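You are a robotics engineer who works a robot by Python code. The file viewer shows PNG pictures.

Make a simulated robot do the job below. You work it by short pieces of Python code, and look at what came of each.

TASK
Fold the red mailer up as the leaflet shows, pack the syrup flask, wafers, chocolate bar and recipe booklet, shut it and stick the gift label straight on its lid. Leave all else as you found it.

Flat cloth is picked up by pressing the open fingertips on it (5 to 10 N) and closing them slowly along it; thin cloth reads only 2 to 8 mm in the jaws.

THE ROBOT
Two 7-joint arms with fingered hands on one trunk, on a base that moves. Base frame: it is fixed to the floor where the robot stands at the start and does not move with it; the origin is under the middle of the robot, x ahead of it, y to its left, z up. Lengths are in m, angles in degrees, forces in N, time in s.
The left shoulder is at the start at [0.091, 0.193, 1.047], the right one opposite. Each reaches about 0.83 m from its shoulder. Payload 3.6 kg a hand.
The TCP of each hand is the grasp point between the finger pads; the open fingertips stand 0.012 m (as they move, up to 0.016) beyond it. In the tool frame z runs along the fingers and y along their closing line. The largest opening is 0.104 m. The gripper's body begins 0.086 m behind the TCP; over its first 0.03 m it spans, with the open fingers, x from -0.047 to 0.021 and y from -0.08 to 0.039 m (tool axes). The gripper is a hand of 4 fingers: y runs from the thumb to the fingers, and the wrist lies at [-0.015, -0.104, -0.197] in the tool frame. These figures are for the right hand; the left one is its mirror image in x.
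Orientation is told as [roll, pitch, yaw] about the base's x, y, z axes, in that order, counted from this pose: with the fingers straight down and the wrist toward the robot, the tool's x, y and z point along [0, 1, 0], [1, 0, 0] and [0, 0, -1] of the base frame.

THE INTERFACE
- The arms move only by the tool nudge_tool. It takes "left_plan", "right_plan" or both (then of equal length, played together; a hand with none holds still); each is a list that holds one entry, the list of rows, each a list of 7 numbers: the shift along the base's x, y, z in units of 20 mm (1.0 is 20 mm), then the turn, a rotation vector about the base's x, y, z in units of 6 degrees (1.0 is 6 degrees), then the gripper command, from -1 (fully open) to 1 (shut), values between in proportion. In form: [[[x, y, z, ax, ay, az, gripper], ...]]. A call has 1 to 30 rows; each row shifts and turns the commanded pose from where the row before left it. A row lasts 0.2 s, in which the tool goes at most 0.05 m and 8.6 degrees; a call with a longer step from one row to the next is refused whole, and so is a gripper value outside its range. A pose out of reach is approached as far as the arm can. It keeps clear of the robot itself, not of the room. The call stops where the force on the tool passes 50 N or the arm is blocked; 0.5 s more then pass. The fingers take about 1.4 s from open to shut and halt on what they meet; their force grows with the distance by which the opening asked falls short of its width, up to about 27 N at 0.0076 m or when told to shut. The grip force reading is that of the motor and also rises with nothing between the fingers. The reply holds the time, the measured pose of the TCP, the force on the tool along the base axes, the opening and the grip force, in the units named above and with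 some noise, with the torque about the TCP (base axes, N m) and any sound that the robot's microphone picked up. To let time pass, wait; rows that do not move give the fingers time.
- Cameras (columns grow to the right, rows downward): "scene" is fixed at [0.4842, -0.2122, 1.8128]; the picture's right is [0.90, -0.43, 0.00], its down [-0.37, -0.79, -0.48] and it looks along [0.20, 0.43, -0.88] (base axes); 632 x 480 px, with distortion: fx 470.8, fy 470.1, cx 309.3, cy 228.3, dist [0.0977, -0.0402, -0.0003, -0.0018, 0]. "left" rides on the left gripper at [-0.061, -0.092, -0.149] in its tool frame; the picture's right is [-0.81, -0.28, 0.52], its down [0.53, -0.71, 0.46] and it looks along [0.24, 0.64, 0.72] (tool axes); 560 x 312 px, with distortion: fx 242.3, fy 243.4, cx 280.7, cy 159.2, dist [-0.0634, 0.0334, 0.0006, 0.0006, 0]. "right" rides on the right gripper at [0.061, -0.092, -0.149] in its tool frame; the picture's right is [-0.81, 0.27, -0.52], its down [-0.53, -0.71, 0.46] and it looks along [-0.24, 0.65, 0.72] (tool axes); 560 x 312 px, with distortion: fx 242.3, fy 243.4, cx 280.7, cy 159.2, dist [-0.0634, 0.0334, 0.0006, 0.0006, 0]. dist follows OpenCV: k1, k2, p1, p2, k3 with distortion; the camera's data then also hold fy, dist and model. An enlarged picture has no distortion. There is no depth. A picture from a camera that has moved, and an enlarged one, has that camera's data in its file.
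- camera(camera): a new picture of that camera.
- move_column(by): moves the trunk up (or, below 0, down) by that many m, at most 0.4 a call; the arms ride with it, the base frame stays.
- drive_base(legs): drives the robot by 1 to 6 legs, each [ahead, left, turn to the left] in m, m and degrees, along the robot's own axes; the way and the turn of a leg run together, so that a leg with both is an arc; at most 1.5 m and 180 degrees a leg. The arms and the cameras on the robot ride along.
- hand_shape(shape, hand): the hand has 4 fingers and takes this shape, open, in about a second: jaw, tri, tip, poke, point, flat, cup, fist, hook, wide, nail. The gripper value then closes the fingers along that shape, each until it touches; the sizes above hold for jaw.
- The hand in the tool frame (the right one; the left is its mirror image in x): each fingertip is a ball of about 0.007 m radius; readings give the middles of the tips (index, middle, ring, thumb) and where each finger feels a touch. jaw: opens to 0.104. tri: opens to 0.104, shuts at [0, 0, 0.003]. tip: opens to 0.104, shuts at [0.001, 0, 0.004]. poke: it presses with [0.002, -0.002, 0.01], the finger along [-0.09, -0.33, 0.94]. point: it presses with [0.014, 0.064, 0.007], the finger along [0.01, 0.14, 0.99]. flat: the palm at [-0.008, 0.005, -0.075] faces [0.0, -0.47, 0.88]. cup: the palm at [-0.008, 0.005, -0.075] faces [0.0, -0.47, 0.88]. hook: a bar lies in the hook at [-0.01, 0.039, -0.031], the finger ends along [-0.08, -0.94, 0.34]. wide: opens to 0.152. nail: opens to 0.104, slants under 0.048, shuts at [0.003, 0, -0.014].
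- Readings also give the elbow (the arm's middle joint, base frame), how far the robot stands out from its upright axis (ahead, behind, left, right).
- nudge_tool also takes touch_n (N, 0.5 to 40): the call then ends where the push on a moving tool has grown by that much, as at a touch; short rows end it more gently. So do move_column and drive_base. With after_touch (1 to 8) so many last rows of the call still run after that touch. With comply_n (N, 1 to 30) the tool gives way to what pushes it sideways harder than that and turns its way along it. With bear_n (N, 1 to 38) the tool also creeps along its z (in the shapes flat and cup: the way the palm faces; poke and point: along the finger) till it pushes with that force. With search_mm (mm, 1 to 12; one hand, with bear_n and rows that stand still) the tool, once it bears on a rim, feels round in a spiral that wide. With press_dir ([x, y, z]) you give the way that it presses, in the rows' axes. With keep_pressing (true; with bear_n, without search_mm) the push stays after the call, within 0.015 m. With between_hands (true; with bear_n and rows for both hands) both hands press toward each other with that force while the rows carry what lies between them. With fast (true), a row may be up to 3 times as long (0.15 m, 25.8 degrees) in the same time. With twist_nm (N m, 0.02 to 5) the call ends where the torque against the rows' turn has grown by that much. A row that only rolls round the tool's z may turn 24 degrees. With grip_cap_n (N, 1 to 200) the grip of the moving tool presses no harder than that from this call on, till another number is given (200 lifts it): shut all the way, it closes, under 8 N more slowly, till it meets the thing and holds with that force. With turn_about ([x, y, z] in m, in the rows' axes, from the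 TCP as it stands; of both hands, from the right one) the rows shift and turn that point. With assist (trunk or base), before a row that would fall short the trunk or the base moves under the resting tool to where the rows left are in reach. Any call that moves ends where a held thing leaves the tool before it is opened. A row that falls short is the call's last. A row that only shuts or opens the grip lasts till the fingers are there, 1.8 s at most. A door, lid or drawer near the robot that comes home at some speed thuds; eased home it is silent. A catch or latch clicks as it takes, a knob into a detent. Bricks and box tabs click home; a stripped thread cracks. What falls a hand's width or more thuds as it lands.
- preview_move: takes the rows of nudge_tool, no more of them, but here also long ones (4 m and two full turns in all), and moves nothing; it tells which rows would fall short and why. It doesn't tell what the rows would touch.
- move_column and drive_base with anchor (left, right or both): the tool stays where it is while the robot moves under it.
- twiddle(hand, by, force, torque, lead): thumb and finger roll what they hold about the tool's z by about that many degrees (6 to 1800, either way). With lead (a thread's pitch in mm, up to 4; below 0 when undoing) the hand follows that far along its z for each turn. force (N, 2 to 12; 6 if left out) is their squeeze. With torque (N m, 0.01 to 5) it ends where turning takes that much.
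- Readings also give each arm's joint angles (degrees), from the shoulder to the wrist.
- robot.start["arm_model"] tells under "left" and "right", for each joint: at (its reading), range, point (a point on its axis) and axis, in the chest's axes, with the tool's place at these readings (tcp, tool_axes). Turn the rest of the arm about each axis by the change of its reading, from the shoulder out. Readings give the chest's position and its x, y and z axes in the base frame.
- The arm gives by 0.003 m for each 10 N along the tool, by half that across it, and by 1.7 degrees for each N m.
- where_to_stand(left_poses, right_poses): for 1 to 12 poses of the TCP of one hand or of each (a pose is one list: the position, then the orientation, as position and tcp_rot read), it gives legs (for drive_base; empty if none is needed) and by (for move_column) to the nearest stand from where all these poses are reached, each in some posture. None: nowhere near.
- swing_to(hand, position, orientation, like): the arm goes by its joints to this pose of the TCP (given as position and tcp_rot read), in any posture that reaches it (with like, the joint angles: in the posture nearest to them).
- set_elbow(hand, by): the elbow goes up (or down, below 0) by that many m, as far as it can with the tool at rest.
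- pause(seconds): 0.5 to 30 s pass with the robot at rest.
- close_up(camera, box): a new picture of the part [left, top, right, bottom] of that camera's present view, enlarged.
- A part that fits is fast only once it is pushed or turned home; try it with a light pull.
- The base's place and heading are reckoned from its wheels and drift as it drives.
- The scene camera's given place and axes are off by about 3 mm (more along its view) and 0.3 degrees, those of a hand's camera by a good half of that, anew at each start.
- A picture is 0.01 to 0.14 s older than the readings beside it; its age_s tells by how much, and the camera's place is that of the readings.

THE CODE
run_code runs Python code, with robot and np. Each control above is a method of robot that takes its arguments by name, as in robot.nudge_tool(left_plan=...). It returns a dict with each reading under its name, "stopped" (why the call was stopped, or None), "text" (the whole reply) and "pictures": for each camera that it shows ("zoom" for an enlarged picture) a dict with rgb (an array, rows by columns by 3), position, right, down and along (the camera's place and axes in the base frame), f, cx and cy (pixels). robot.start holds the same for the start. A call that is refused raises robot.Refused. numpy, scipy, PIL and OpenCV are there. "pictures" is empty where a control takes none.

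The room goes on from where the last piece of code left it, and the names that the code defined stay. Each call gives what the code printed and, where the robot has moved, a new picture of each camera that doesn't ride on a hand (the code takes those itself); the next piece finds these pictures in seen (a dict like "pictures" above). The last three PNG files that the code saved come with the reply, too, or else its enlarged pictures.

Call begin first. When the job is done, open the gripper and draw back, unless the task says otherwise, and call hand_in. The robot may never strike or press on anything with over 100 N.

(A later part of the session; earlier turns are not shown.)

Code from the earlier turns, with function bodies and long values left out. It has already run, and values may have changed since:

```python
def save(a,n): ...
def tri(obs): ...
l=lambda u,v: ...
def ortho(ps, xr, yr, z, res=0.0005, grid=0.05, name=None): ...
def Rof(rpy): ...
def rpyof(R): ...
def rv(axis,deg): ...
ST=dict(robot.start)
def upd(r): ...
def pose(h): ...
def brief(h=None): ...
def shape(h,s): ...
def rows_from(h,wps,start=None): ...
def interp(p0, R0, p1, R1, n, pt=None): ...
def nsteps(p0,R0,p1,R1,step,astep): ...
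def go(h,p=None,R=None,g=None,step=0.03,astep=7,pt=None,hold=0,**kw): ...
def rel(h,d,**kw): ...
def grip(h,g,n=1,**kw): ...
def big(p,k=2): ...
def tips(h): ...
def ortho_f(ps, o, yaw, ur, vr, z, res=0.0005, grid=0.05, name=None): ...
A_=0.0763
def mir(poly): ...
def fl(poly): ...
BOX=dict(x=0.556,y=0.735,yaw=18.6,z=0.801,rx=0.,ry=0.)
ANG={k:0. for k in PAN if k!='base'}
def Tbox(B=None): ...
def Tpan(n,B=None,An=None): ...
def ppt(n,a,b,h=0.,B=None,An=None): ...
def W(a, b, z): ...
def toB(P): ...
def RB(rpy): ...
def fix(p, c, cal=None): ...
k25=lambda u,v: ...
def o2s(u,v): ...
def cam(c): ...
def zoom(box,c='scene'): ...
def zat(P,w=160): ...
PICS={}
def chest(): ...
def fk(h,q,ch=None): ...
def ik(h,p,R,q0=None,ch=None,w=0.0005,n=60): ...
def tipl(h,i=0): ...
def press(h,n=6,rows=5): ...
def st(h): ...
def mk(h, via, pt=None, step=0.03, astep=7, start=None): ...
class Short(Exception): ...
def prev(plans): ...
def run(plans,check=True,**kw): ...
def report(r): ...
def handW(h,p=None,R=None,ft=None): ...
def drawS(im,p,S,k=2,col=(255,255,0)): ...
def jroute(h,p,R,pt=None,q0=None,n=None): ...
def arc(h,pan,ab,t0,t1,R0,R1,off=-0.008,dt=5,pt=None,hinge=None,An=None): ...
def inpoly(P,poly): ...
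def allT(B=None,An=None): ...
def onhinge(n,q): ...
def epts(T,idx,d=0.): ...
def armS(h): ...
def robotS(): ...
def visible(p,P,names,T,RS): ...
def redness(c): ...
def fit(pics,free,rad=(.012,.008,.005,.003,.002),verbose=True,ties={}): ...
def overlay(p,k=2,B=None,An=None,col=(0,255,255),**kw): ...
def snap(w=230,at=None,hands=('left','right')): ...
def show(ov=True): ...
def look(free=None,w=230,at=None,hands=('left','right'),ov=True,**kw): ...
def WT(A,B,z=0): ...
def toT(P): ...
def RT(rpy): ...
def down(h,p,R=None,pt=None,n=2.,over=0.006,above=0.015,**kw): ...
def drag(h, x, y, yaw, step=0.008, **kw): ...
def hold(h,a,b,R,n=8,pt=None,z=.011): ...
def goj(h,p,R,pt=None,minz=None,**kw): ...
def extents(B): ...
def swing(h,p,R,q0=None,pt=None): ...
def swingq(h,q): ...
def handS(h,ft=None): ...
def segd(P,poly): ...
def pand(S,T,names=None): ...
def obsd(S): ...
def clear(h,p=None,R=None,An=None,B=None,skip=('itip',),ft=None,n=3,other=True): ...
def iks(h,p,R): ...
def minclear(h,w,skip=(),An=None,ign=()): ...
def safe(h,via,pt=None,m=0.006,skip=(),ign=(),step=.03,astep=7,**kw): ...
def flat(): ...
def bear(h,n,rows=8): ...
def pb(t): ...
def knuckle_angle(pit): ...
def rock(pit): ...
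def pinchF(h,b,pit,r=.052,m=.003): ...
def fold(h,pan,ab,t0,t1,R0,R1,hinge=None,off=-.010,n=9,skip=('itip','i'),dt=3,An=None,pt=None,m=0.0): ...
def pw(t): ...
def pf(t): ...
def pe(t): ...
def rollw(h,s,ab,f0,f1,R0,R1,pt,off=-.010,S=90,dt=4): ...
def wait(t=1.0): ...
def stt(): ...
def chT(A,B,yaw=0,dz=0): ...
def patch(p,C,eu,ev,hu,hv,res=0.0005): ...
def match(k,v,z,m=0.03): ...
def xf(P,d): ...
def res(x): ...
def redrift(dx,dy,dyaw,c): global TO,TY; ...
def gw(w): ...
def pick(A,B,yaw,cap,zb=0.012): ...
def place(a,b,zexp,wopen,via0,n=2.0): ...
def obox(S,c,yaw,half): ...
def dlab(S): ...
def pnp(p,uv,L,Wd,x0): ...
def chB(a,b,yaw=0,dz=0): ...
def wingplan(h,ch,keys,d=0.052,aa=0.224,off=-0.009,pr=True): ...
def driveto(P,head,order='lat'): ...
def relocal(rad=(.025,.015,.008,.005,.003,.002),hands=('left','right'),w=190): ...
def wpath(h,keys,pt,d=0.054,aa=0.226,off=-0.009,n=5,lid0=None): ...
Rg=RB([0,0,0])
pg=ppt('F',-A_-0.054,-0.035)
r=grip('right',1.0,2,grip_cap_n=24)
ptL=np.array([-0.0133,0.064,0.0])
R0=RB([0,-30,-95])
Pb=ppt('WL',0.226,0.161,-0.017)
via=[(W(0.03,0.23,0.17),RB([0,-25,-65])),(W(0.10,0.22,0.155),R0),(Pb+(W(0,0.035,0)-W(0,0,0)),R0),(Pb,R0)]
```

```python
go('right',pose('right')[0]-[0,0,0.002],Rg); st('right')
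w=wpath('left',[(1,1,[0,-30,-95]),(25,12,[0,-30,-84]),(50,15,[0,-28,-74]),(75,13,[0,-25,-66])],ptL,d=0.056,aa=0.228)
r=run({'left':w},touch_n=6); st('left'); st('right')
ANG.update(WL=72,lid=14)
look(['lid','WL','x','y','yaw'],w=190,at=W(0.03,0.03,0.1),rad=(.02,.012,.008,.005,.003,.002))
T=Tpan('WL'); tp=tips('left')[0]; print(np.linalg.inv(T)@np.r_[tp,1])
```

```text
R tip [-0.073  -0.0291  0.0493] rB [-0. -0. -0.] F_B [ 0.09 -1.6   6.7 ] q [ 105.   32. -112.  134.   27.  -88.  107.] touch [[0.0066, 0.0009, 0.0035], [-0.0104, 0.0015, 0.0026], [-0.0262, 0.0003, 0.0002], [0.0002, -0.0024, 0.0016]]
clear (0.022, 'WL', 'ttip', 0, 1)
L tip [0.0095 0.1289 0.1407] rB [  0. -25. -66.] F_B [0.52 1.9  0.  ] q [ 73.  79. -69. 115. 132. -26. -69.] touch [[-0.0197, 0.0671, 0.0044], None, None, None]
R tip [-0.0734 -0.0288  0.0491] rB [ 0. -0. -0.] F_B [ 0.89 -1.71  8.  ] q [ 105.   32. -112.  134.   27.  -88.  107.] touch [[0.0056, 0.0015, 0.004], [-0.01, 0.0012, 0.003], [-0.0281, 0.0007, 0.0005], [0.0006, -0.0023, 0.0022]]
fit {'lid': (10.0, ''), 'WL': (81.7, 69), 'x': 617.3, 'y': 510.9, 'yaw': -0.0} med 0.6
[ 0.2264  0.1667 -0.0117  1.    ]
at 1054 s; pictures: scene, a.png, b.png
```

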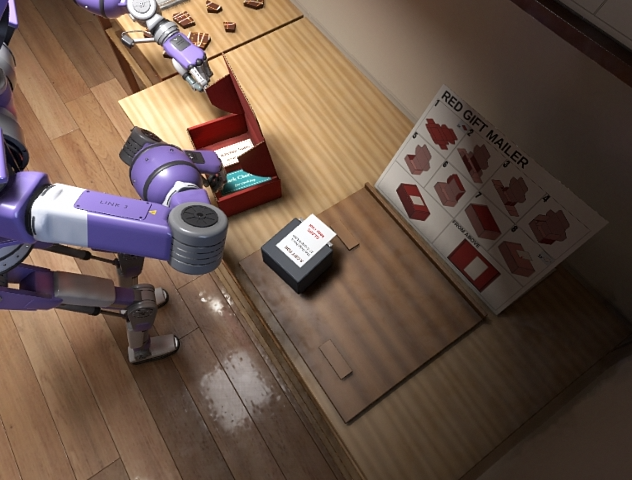

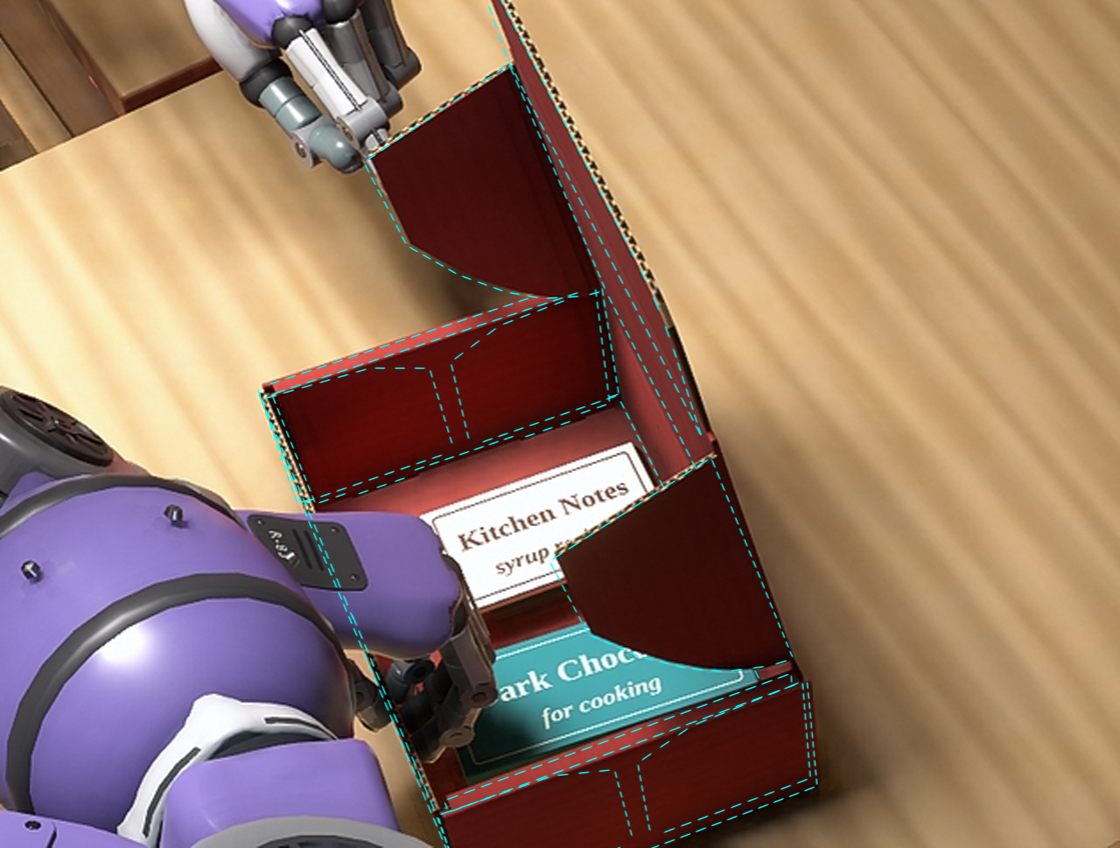

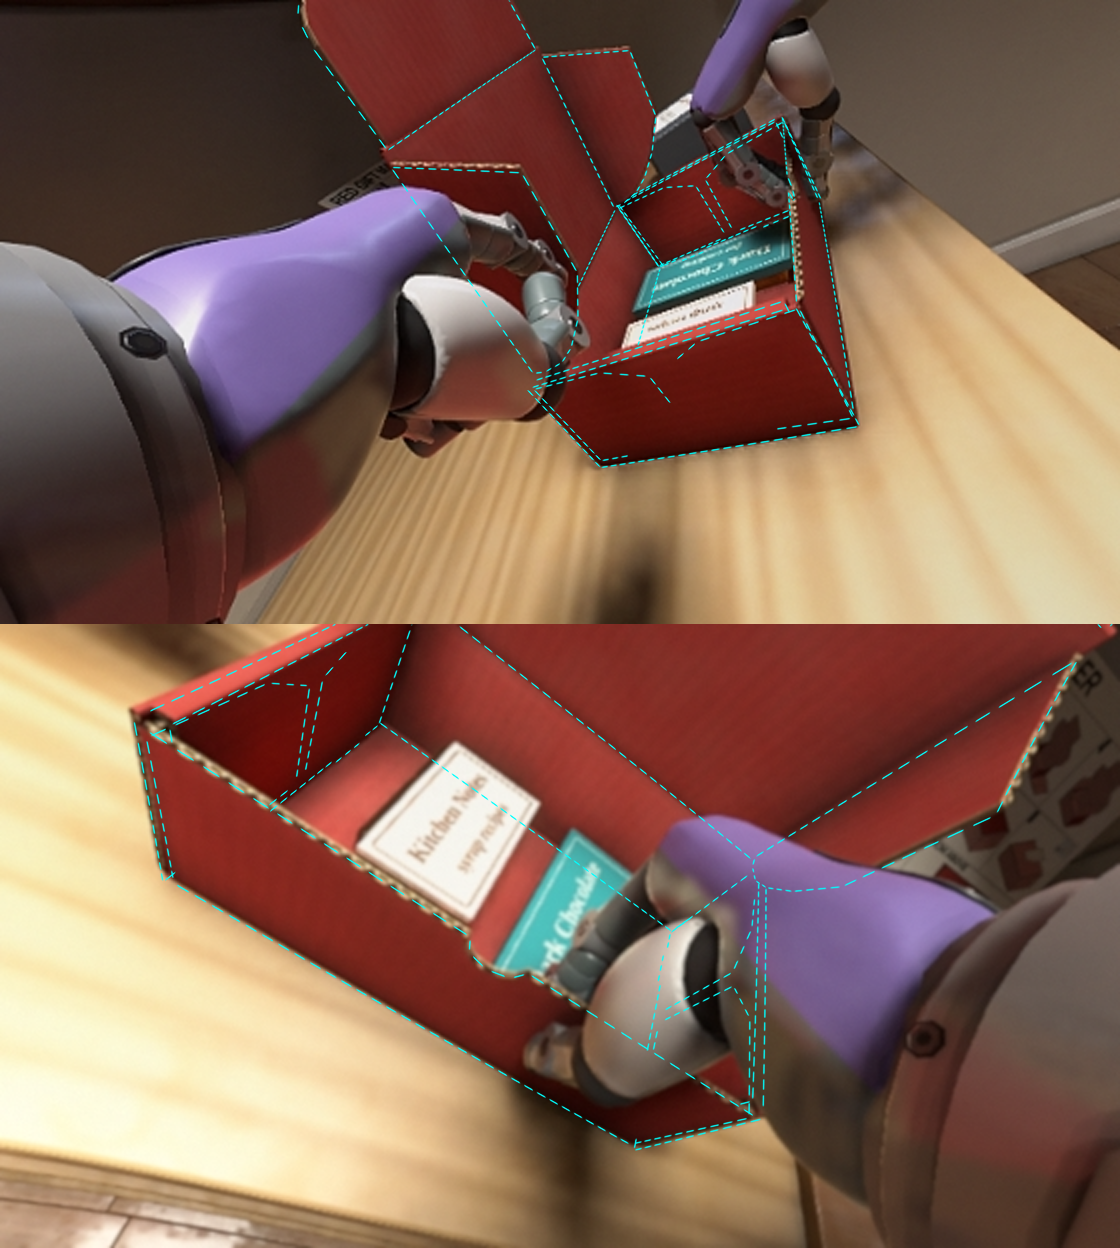

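```python
w=wpath('left',[(82,10,[0,-24,-64]),(105,4,[0,-20,-54]),(128,-2,[0,-22,-44])],ptL,d=0.057,aa=0.230,off=-0.011)
r=run({'left':w},touch_n=6); st('left')
ANG.update(WL=127,lid=-2)
look(['lid','WL','x','y','yaw'],w=190,at=W(0.03,0.03,0.1),rad=(.02,.012,.008,.005,.003,.002))
T=Tpan('WL'); tp=tips('left')[0]; print(np.linalg.inv(T)@np.r_[tp,1])
```

```text
clear (0.0361, 'WL', 'ttip', 0, 1)
L tip [0.0267 0.0834 0.1567] rB [ -0. -22. -44.] F_B [-1.3  1.6 -0.2] q [ 75.  75. -71. 134.  34. -29.  41.] touch [[-0.0177, 0.0665, 0.005], None, None, None]
fit {'lid': (-3.1, ''), 'WL': (125.7, 56), 'x': 617.9, 'y': 511.9, 'yaw': -0.3} med 0.59
[ 0.2286  0.1669 -0.0129  1.    ]
at 1057 s; pictures: scene, a.png, b.png
```

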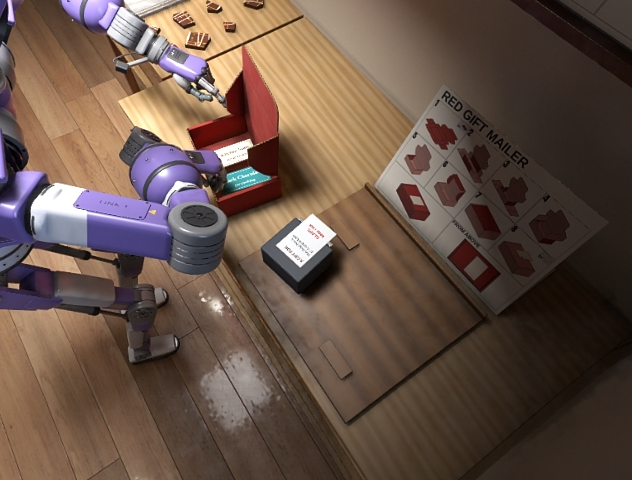

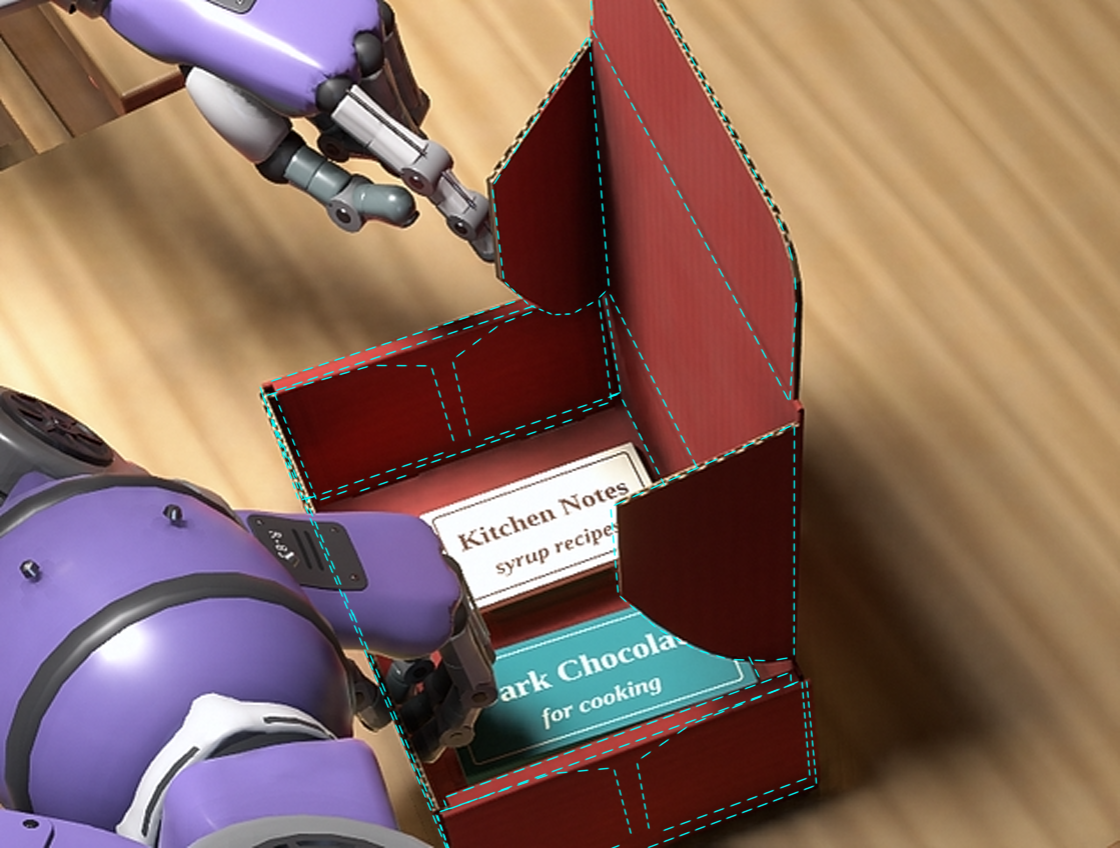

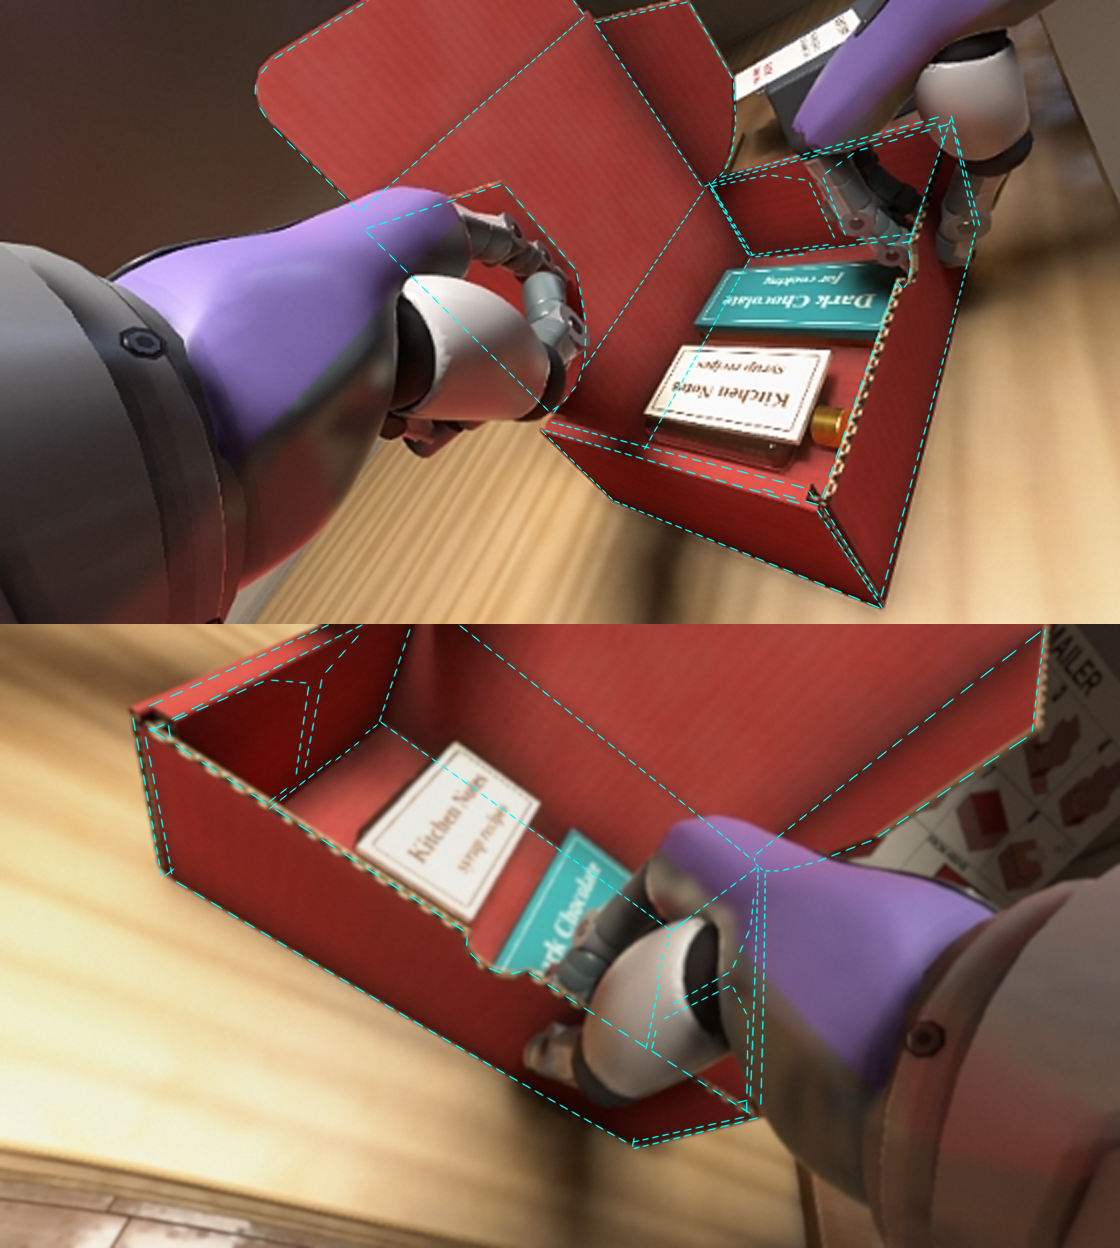

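```python
w=wpath('left',[(127,-3.3,[0,-22,-44]),(131.5,-4.5,[0,-22,-43])],ptL,d=0.058,aa=0.229,off=-0.0125,n=2)
r=run({'left':w},touch_n=6); st('left')
ANG.update(WL=130,lid=-4); snap(190,W(0.03,0.03,0.1)); fit(list(PICS.values()),['lid','WL'],rad=(.008,.005,.003,.002))
w=wpath('left',[(130,-3,[0,-22,-44]),(100,0,[0,-20,-50]),(72,0,[0,-15,-55])],ptL,d=0.058,aa=0.230,off=-0.012)
run({'left':w}); ANG.update(WL=93,lid=-1)
safe('left',[(W(-0.02,0.19,0.19),RB([0,-15,-45]))],pt=ptL,m=0.008)
look(['lid','WL','WR','B','tuck'],w=190,at=W(0.03,0.03,0.1),rad=(.012,.008,.005,.003,.002))
```

```text
clear (0.0438, 'WL', 'ttip', 0, 1)
L tip [0.0329 0.0769 0.1577] rB [  0. -22. -43.] F_B [-0.11  1.8  -0.2 ] q [ 78.  74. -74. 133.  32. -30.  43.] touch [[-0.0193, 0.0708, 0.0037], None, None, None]
fit {'lid': (-4.7, ''), 'WL': (132.4, 51)} med 0.6
clear (0.0306, 'WL', 'ttip', 0, 1)
fit {'lid': (-1.2, ''), 'WL': (90.2, 96), 'WR': (94.3, 103), 'B': (89.5, 20), 'tuck': (0.4, 41)} med 0.6
at 1063 s; pictures: scene, a.png, b.png
```

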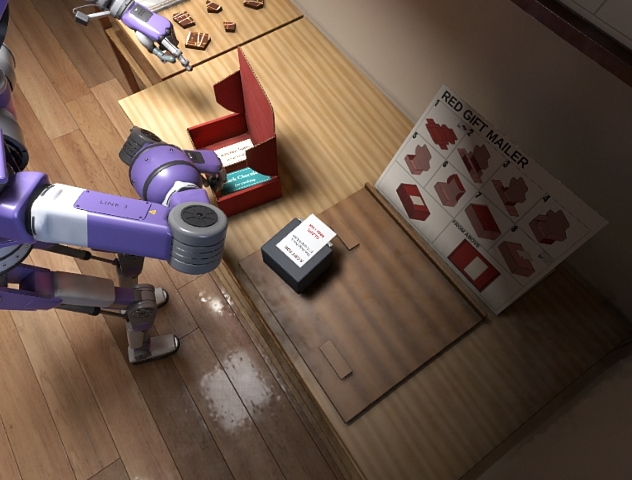

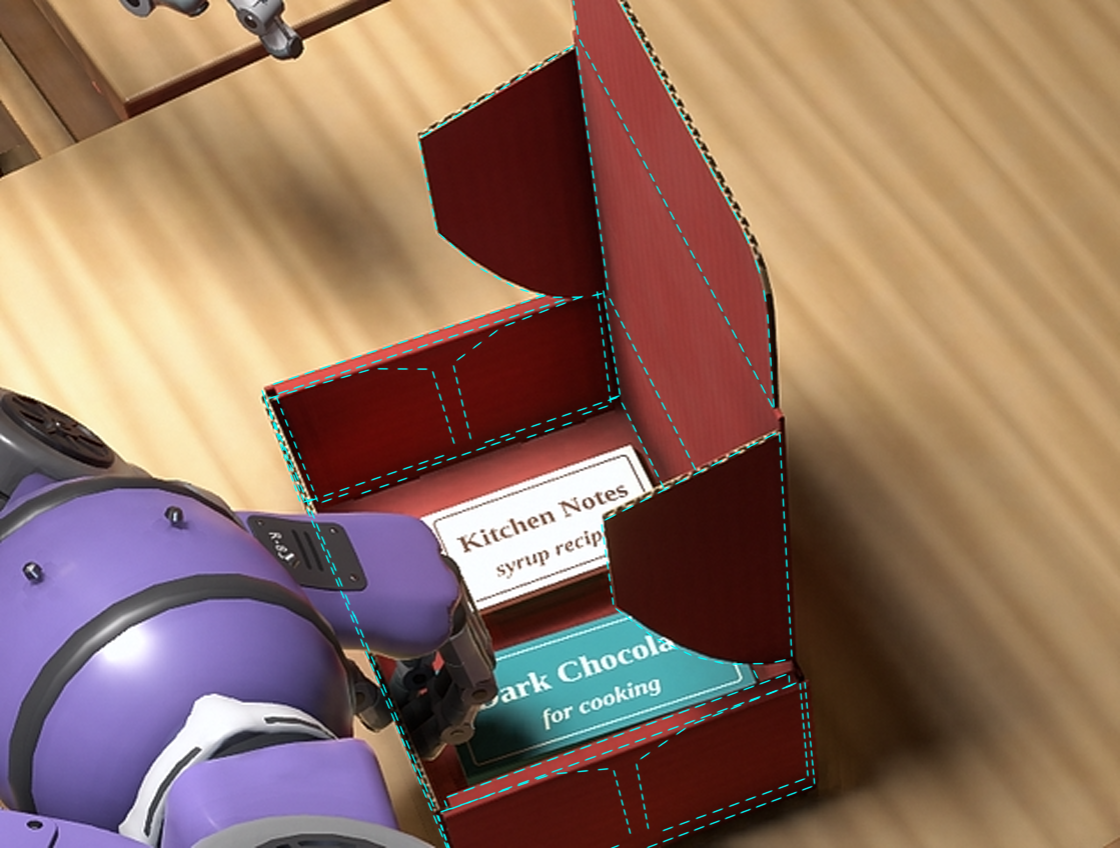

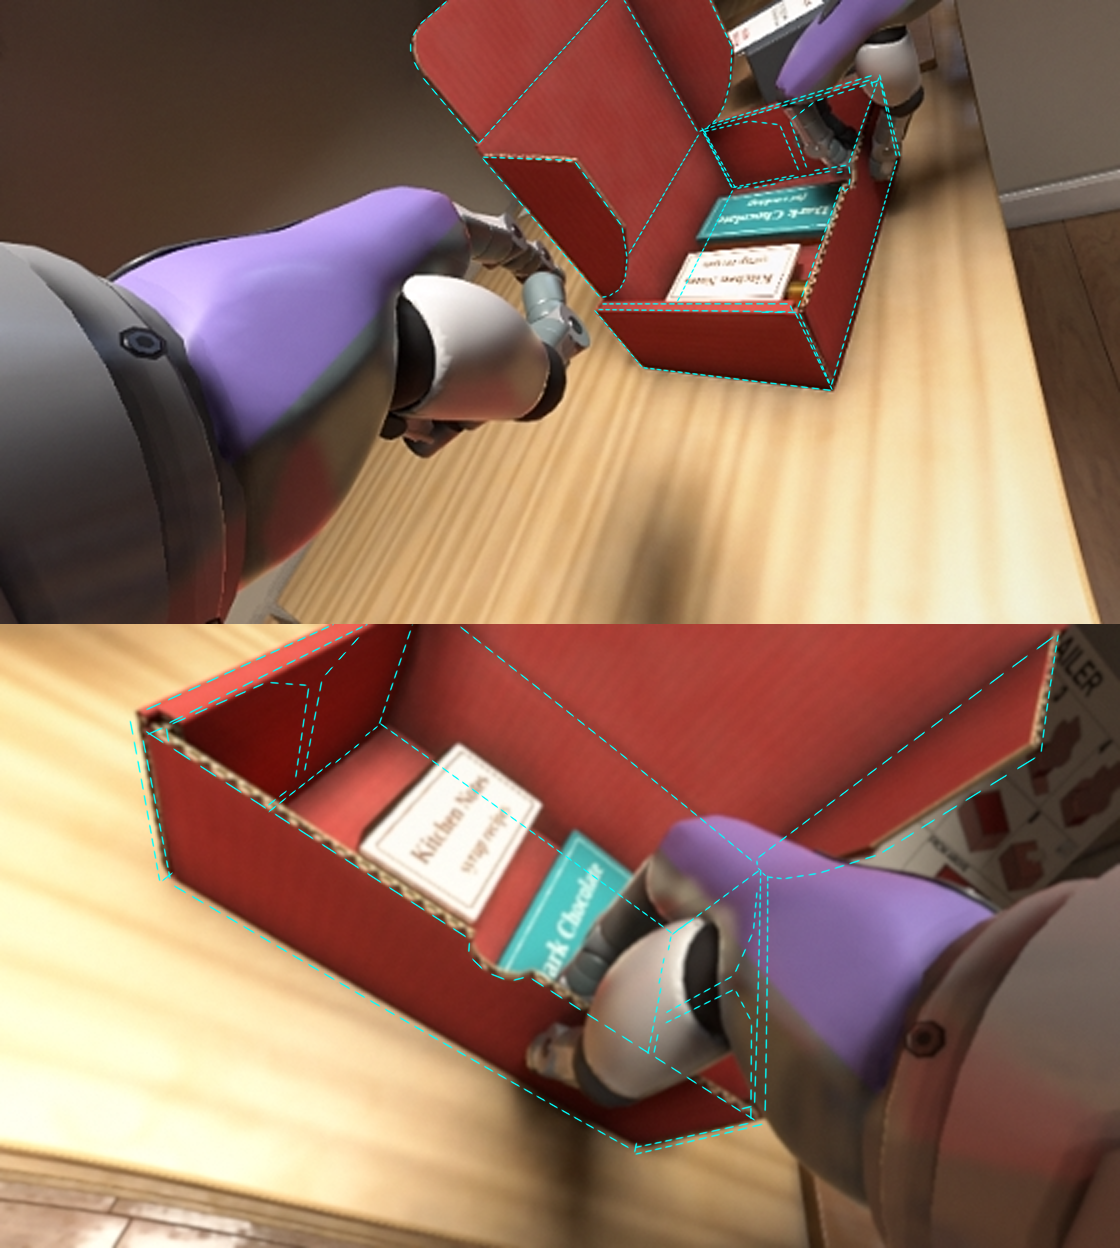

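```python
w=wpath('left',[(80,-1,[0,-15,-55]),(105,-1,[0,-20,-50]),(130,-4,[0,-22,-44]),(135.5,-5.5,[0,-22,-42])],ptL,d=0.058,aa=0.229,off=-0.0125)
safe('left',[(w[0][0],w[0][1])],m=0.002)
r=run({'left':w},touch_n=6); st('left')
ANG.update(WL=134,lid=-5); snap(190,W(0.03,0.03,0.1)); fit(list(PICS.values()),['lid','WL'],rad=(.008,.005,.003,.002))
w=wpath('left',[(133,-3,[0,-22,-44]),(100,0,[0,-20,-50]),(72,0,[0,-15,-55])],ptL,d=0.058,aa=0.230,off=-0.012)
run({'left':w}); ANG.update(WL=93,lid=-1)
safe('left',[(W(-0.02,0.19,0.19),RB([0,-15,-45]))],pt=ptL,m=0.008)
look(['lid','WL','WR','x','y','yaw'],w=190,at=W(0.03,0.03,0.1),rad=(.012,.008,.005,.003,.002))
```

```text
clear (0.0333, 'WL', 'ttip', 0, 1)
L tip [0.0347 0.0779 0.1557] rB [ -0. -22. -42.] F_B [-1.01  1.5   0.8 ] q [ 80.  73. -75. 134.  29. -32.  47.] touch [[-0.0182, 0.0683, 0.0061], None, None, None]
fit {'lid': (-3.6, ''), 'WL': (133.2, 46)} med 0.57
clear (0.0306, 'WL', 'ttip', 0, 1)
fit {'lid': (-1.1, ''), 'WL': (94.8, 96), 'WR': (95.5, 109), 'x': 618.9, 'y': 510.1, 'yaw': -0.4} med 0.58
at 1072 s; pictures: scene, a.png, b.png
```

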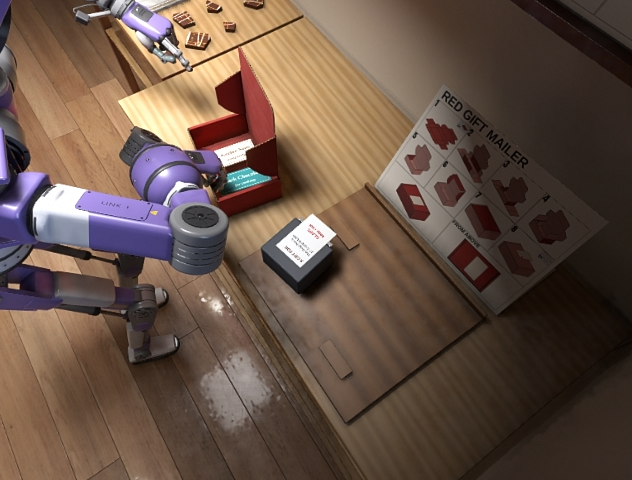

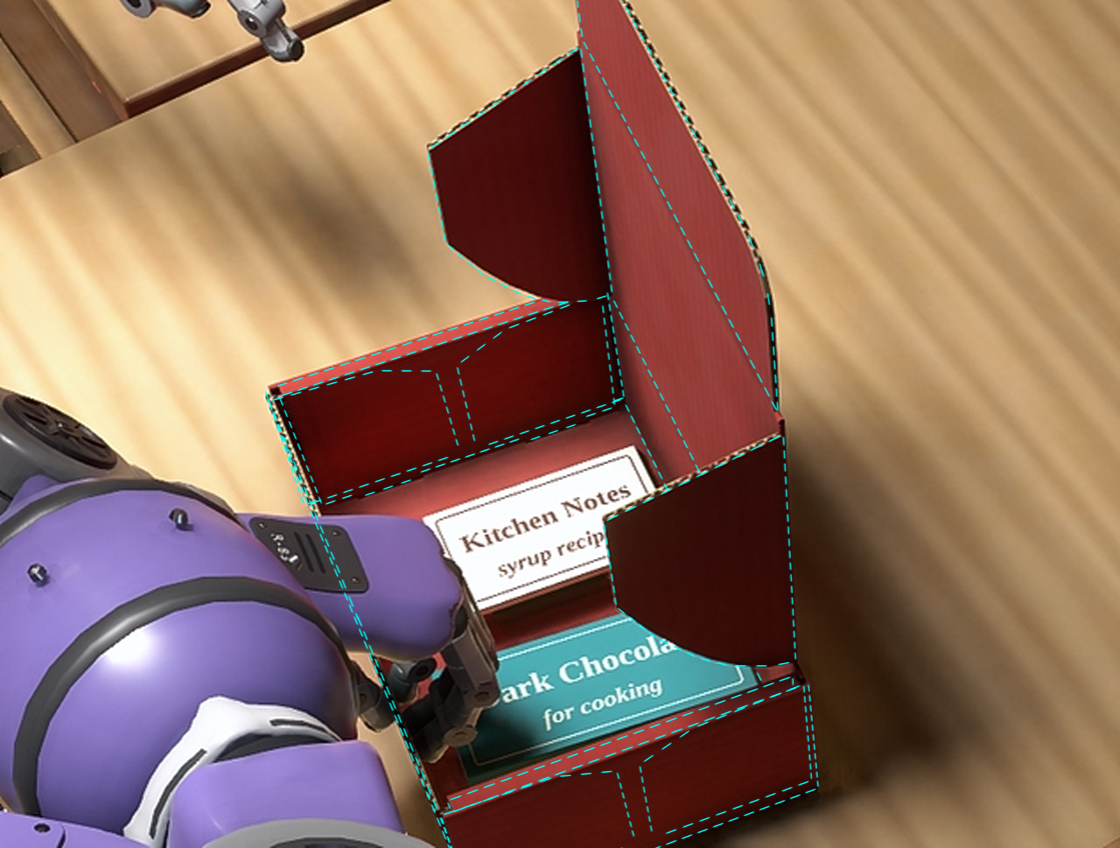

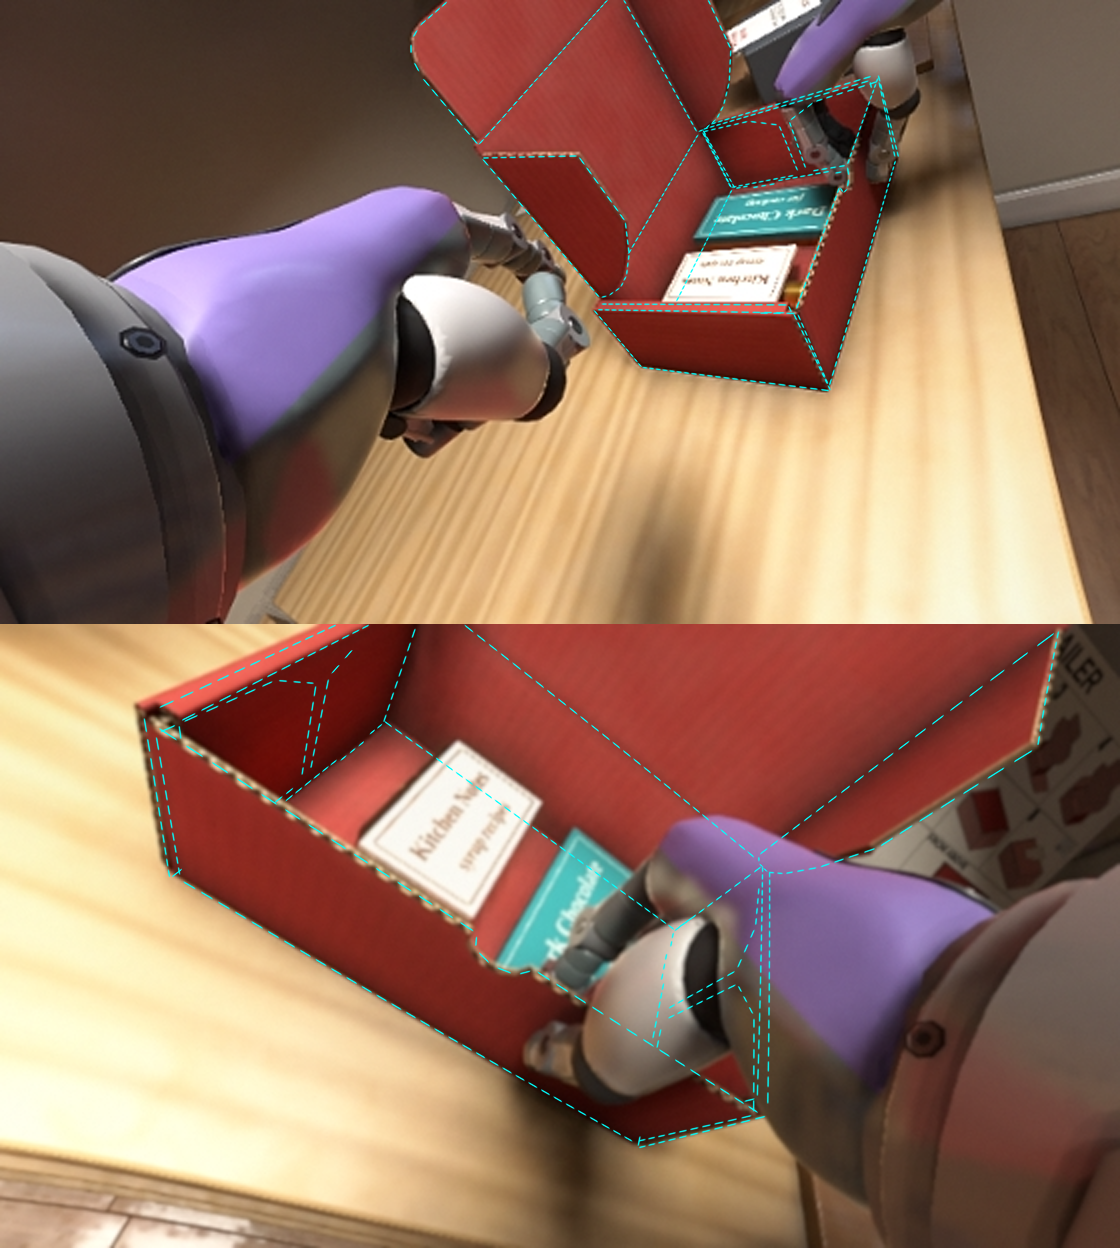

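```python
grip('right',0.45,1,grip_cap_n=200)
p,R=pose('right'); go('right',p+[0,0,0.045],R,step=0.012)
safe('right',[(W(-0.075,-0.09,0.104),RB([0,0,15])),(W(-0.06,-0.18,0.125),RB([0,-5,35]))],m=0.008)
grip('right',-1,1); shape('right','point'); print(ST['right_fingertips'])
def Rax(z,x):
    z=np.array(z,float);z/=np.linalg.norm(z);x=np.array(x,float);x-=z*(x@z);x/=np.linalg.norm(x)
    return rv([0,0,1],BOX['yaw'])@np.stack([x,np.cross(z,x),z],1)
ptR=np.array([0.0133,0.063,0.0])
An0=dict(ANG,lid=10)
for nm,R,bb in [('nat',RB([0,-55,20]),-0.03),('nat',RB([0,-60,30]),-0.02),('thumbup',Rax([np.cos(.8),np.sin(.8),-.15],[0,0,1]),0.0),('thumbup',Rax([np.cos(.7),np.sin(.7),-.25],[0,0,1]),-0.02),('half',Rax([np.cos(.6),np.sin(.6),-.35],[-.4,.6,1]),-0.02)]:
    P=ppt('lid',0.255,bb,0.010,An=An0); q,e,a_,pts=ik('right',P-R@ptR,R)
    print(nm,q.round(),round(e*1000),toB(pts[3]).round(2),toB(pts[5]).round(2))
    for t in (0,75,95,112): print('   ',t,clear('right',P-R@ptR,R,An=dict(An0,tuck=t),n=3,other=False))
q=np.array(ST['left_joint angles'])
for t,rp in [(0,[0,-45,-95]),(30,[0,-40,-85]),(60,[0,-35,-75]),(90,[0,-30,-65]),(112,[0,-30,-60])]:
    An=dict(An0,tuck=t);R=RB(rp);P=ppt('tuck',0.304+0.056,0.065,-0.011,An=An);q,e,a_,pts=ik('left',P-R@ptL,R,q)
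    print(t,toB(P).round(3),q.round(),round(e*1000),clear('left',P-R@ptL,R,An=An,n=3,other=False))
```

```text
[[0.0144, 0.0623, 0.0009], [-0.0101, -0.0077, -0.0517], [-0.0252, -0.0106, -0.0575], [0.0174, 0.033, -0.0268]]
nat [ 67.  52. -87. 126. -56. -55. 104.] 0 [-0.28 -0.41  0.23] [-0.18 -0.14  0.15]
    0 WR/palm:-11 lid/i:21 tuck/i:38
    75 WR/palm:-11 lid/i:21 tuck/i:27
    95 WR/palm:-11 tuck/palm:4 lid/i:21
    112 WR/palm:-11 tuck/i:-6 lid/i:21
nat [ 59.  53. -76. 118. -74. -38. 121.] 0 [-0.3  -0.41  0.21] [-0.16 -0.17  0.13]
    0 WR/palm:-19 lid/r:20 SR/flange:31
    75 WR/palm:-19 lid/r:20 tuck/i:31
    95 WR/palm:-19 tuck/palm:11 lid/r:20
    112 WR/palm:-19 tuck/palm:-6 lid/r:20
thumbup [ 27.  15. -48. 127. -46. -52. 135.] 0 [-0.39 -0.23  0.08] [-0.21 -0.03  0.18]
    0 lid/i:22 tuck/i:43 F/palm:49
    75 lid/i:22 tuck/th:31 F/palm:49
    95 tuck/th:7 lid/i:22 F/palm:49
    112 tuck/ttip:-9 lid/i:22 F/palm:49
thumbup [ 33.  16. -53. 129. -45. -66. 134.] 0 [-0.36 -0.24  0.09] [-0.21 -0.02  0.2 ]
    0 lid/i:23 tuck/i:42 WR/palm:49
    75 lid/i:23 tuck/th:26 WR/palm:49
    95 tuck/th:3 lid/i:23 WR/palm:49
    112 tuck/ttip:-9 lid/i:23 WR/palm:49
half [ 45.  32. -70. 120. -65. -64. 136.] 0 [-0.32 -0.32  0.13] [-0.2  -0.05  0.12]
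    0 lid/i:23 WR/palm:24 F/palm:33
    75 lid/i:23 WR/palm:24 F/palm:33
    95 tuck/i:22 lid/i:23 WR/palm:24
    112 tuck/i:3 lid/i:23 WR/palm:24
0 [0.054 0.065 0.284] [ 73.  39. -29.  77. 128. -80. -70.] 0 tuck/ttip:3 lid/ttip:39 WL/ttip:45
30 [0.025 0.065 0.277] [ 59.  43. -16. 100. 116. -71. -55.] 0 tuck/ttip:-0 lid/m:29 WL/m:36
60 [0.004 0.065 0.257] [ 47.  49. -11. 116. 105. -61. -43.] 0 tuck/ttip:4 lid/r:28 WL/r:33
90 [-0.005  0.065  0.228] [ 38.  55. -10. 127.  91. -51. -27.] 0 tuck/m:9 WL/m:25 lid/r:40
112 [-0.001  0.065  0.207] [ 33.  55. -10. 130.  82. -46. -22.] 0 tuck/m:11 WL/m:12 lid/r:46
at 1080 s; pictures: scene
```

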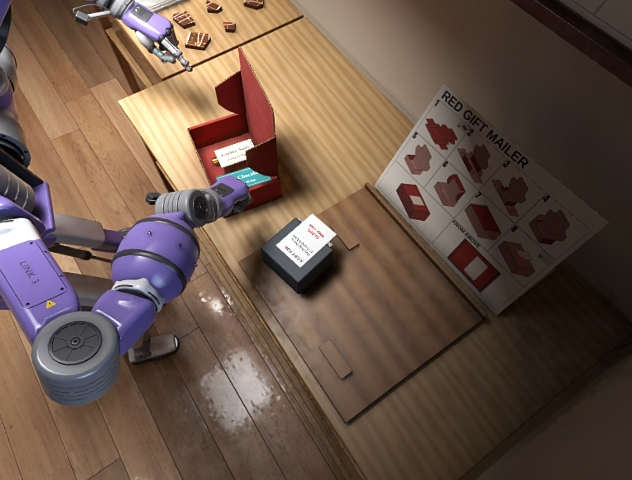

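```python
Rs=RB([0,-57,15]); Ps=ppt('lid',0.258,0.012,0.0105,An=An0)
for t in (0,75,90): print(t,clear('right',Ps-Rs@ptR,Rs,An=dict(An0,tuck=t),n=3,other=False))
print(iks('right',Ps-Rs@ptR,Rs))
viaR=[(W(-0.04,-0.12,0.18),RB([0,-35,35])),(W(-0.02,0.0,0.19),RB([0,-50,20])),(Ps,Rs)]
w=mk('right',viaR,ptR); print(prev({'right':w}),minclear('right',mk('right',viaR,ptR,.008,3)))
RT0=RB([0,-50,-97]); Pb=ppt('tuck',0.360,0.078,-0.018)
viaL=[(W(0.02,0.19,0.26),RB([0,-35,-70])),(Pb+(W(0,0.06,0)-W(0,0,0)),RT0),(Pb,RT0)]
w=mk('left',viaL,ptL); print(prev({'left':w}),minclear('left',mk('left',viaL,ptL,.008,3)))
```

```text
0 lid/i:23 WR/palm:29 tuck/i:37
75 lid/i:23 tuck/i:26 WR/palm:29
90 tuck/palm:10 lid/i:23 WR/palm:29
([66, 40, -89, 124, -56, -67, 96], 0)
['right hand would fall short: row 7, 8 (row 7: joint 4 at its end (1 is at the shoulder); short by 0.019 m and 3.0 degrees; another posture of the arm reaches the last pose; with assist the robot looks for a place from which the rows are in reach)'] (0.0217, 'lid', 'itip', 36, 37)
[] (0.0088, 'tuck', 'itip', 34, 35)
at 1080 s; pictures: scene
```

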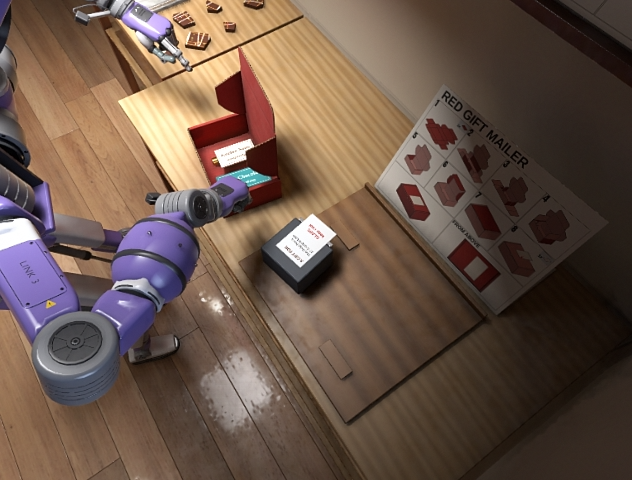

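```python
r=upd(robot.move_column(by=0.06)); report(r); print(toB(ST['chest position']),toB(pose('left')[0]),toB(pose('right')[0]))
viaR=[(W(-0.03,-0.12,0.175),RB([0,-30,38])),(W(-0.015,-0.02,0.18),RB([0,-45,25])),(Ps,Rs)]
print(prev({'right':mk('right',viaR,ptR)}),prev({'left':mk('left',viaL,ptL)}))
safe('right',viaR,pt=ptR,m=0.008); st('right')
safe('left',viaL,pt=ptL,m=0.004); st('left')
look(['lid','tuck','x','y','yaw'],w=220,at=W(0.03,0.03,0.15),rad=(.012,.008,.005,.003,.002))
```

```text
[-0.4342  0.0232  0.4617] [-0.0554  0.2424  0.2312] [-0.0598 -0.1797  0.1826]
[] ['left hand would fall short: row 10 (row 10: the arm is stretched; short by 0.009 m and 2.0 degrees; another posture of the arm reaches the last pose; with assist the robot looks for a place from which the rows are in reach)']
R tip [0.0506 0.0103 0.177 ] rB [  0. -57.  15.] F_B [ 0.71 -0.8   0.  ] q [ 11.  11. -29. 109. -73. -13.  78.] touch None
Traceback (most recent call last):
  File "code164", line 6, in <module>
    safe('left',viaL,pt=ptL,m=0.004); st('left')
    ~~~~^^^^^^^^^^^^^^^^^^^^^^^^^^^^
  File "code38", line 13, in safe
    return run({h:mk(h,via,pt,step,astep)},**kw)
  File "code17", line 11, in run
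    if bad: raise Short('preview: '+' | '.join(bad))
            ^^^^^^^^^^^^^^^^^^^^^^^^^^^^^^^^^^^^^^^^
Short: preview: left hand would fall short: row 10 (row 10: the arm is stretched; short by 0.009 m and 2.0 degrees; another posture of the arm reaches the last pose; with assist the robot looks for a place from which the rows are in reach)
at 1084 s; pictures: scene
```

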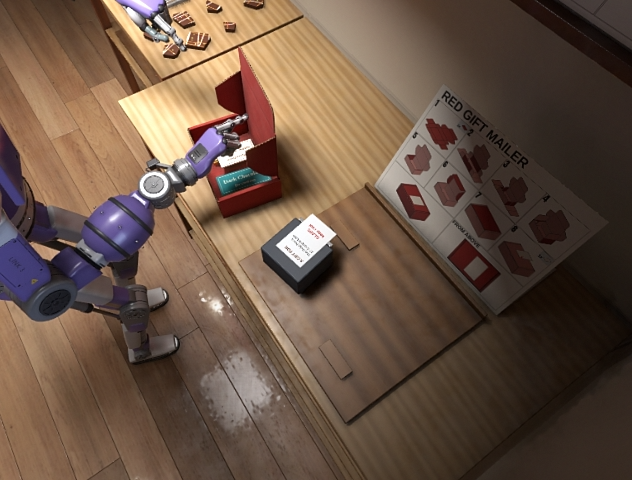

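```python
Pb=ppt('tuck',0.360,0.080,-0.016)
for rp in ([0,-50,-90],[0,-45,-88],[0,-55,-86]):
    RT0=RB(rp); viaL=[(W(0.02,0.19,0.27),RB([0,-35,-70])),(Pb+(W(0,0.045,0)-W(0,0,0)),RT0),(Pb,RT0)]
    bad=prev({'left':mk('left',viaL,ptL)}); print(rp,bad,minclear('left',mk('left',viaL,ptL,.008,3)),iks('left',Pb-RT0@ptL,RT0))
    if not bad: break
safe('left',viaL,pt=ptL,m=0.003); st('left')
look(['lid','tuck','x','y','yaw'],w=220,at=W(0.03,0.03,0.15),rad=(.012,.008,.005,.003,.002))
```

```text
[0, -50, -90] [] (0.0067, 'tuck', 'itip', 30, 33) ([68, 26, -22, 48, 121, -89, -87], 0)
L tip [0.0984 0.0804 0.2824] rB [ -1. -50. -90.] F_B [-0.8  -0.61  0.9 ] q [ 74.  34. -44.  49. 140. -82. -92.] touch None
fit {'lid': (-0.6, ''), 'tuck': (1.9, 113), 'x': 619.5, 'y': 510.1, 'yaw': -0.2} med 0.55
at 1087 s; pictures: scene, a.png, b.png
```

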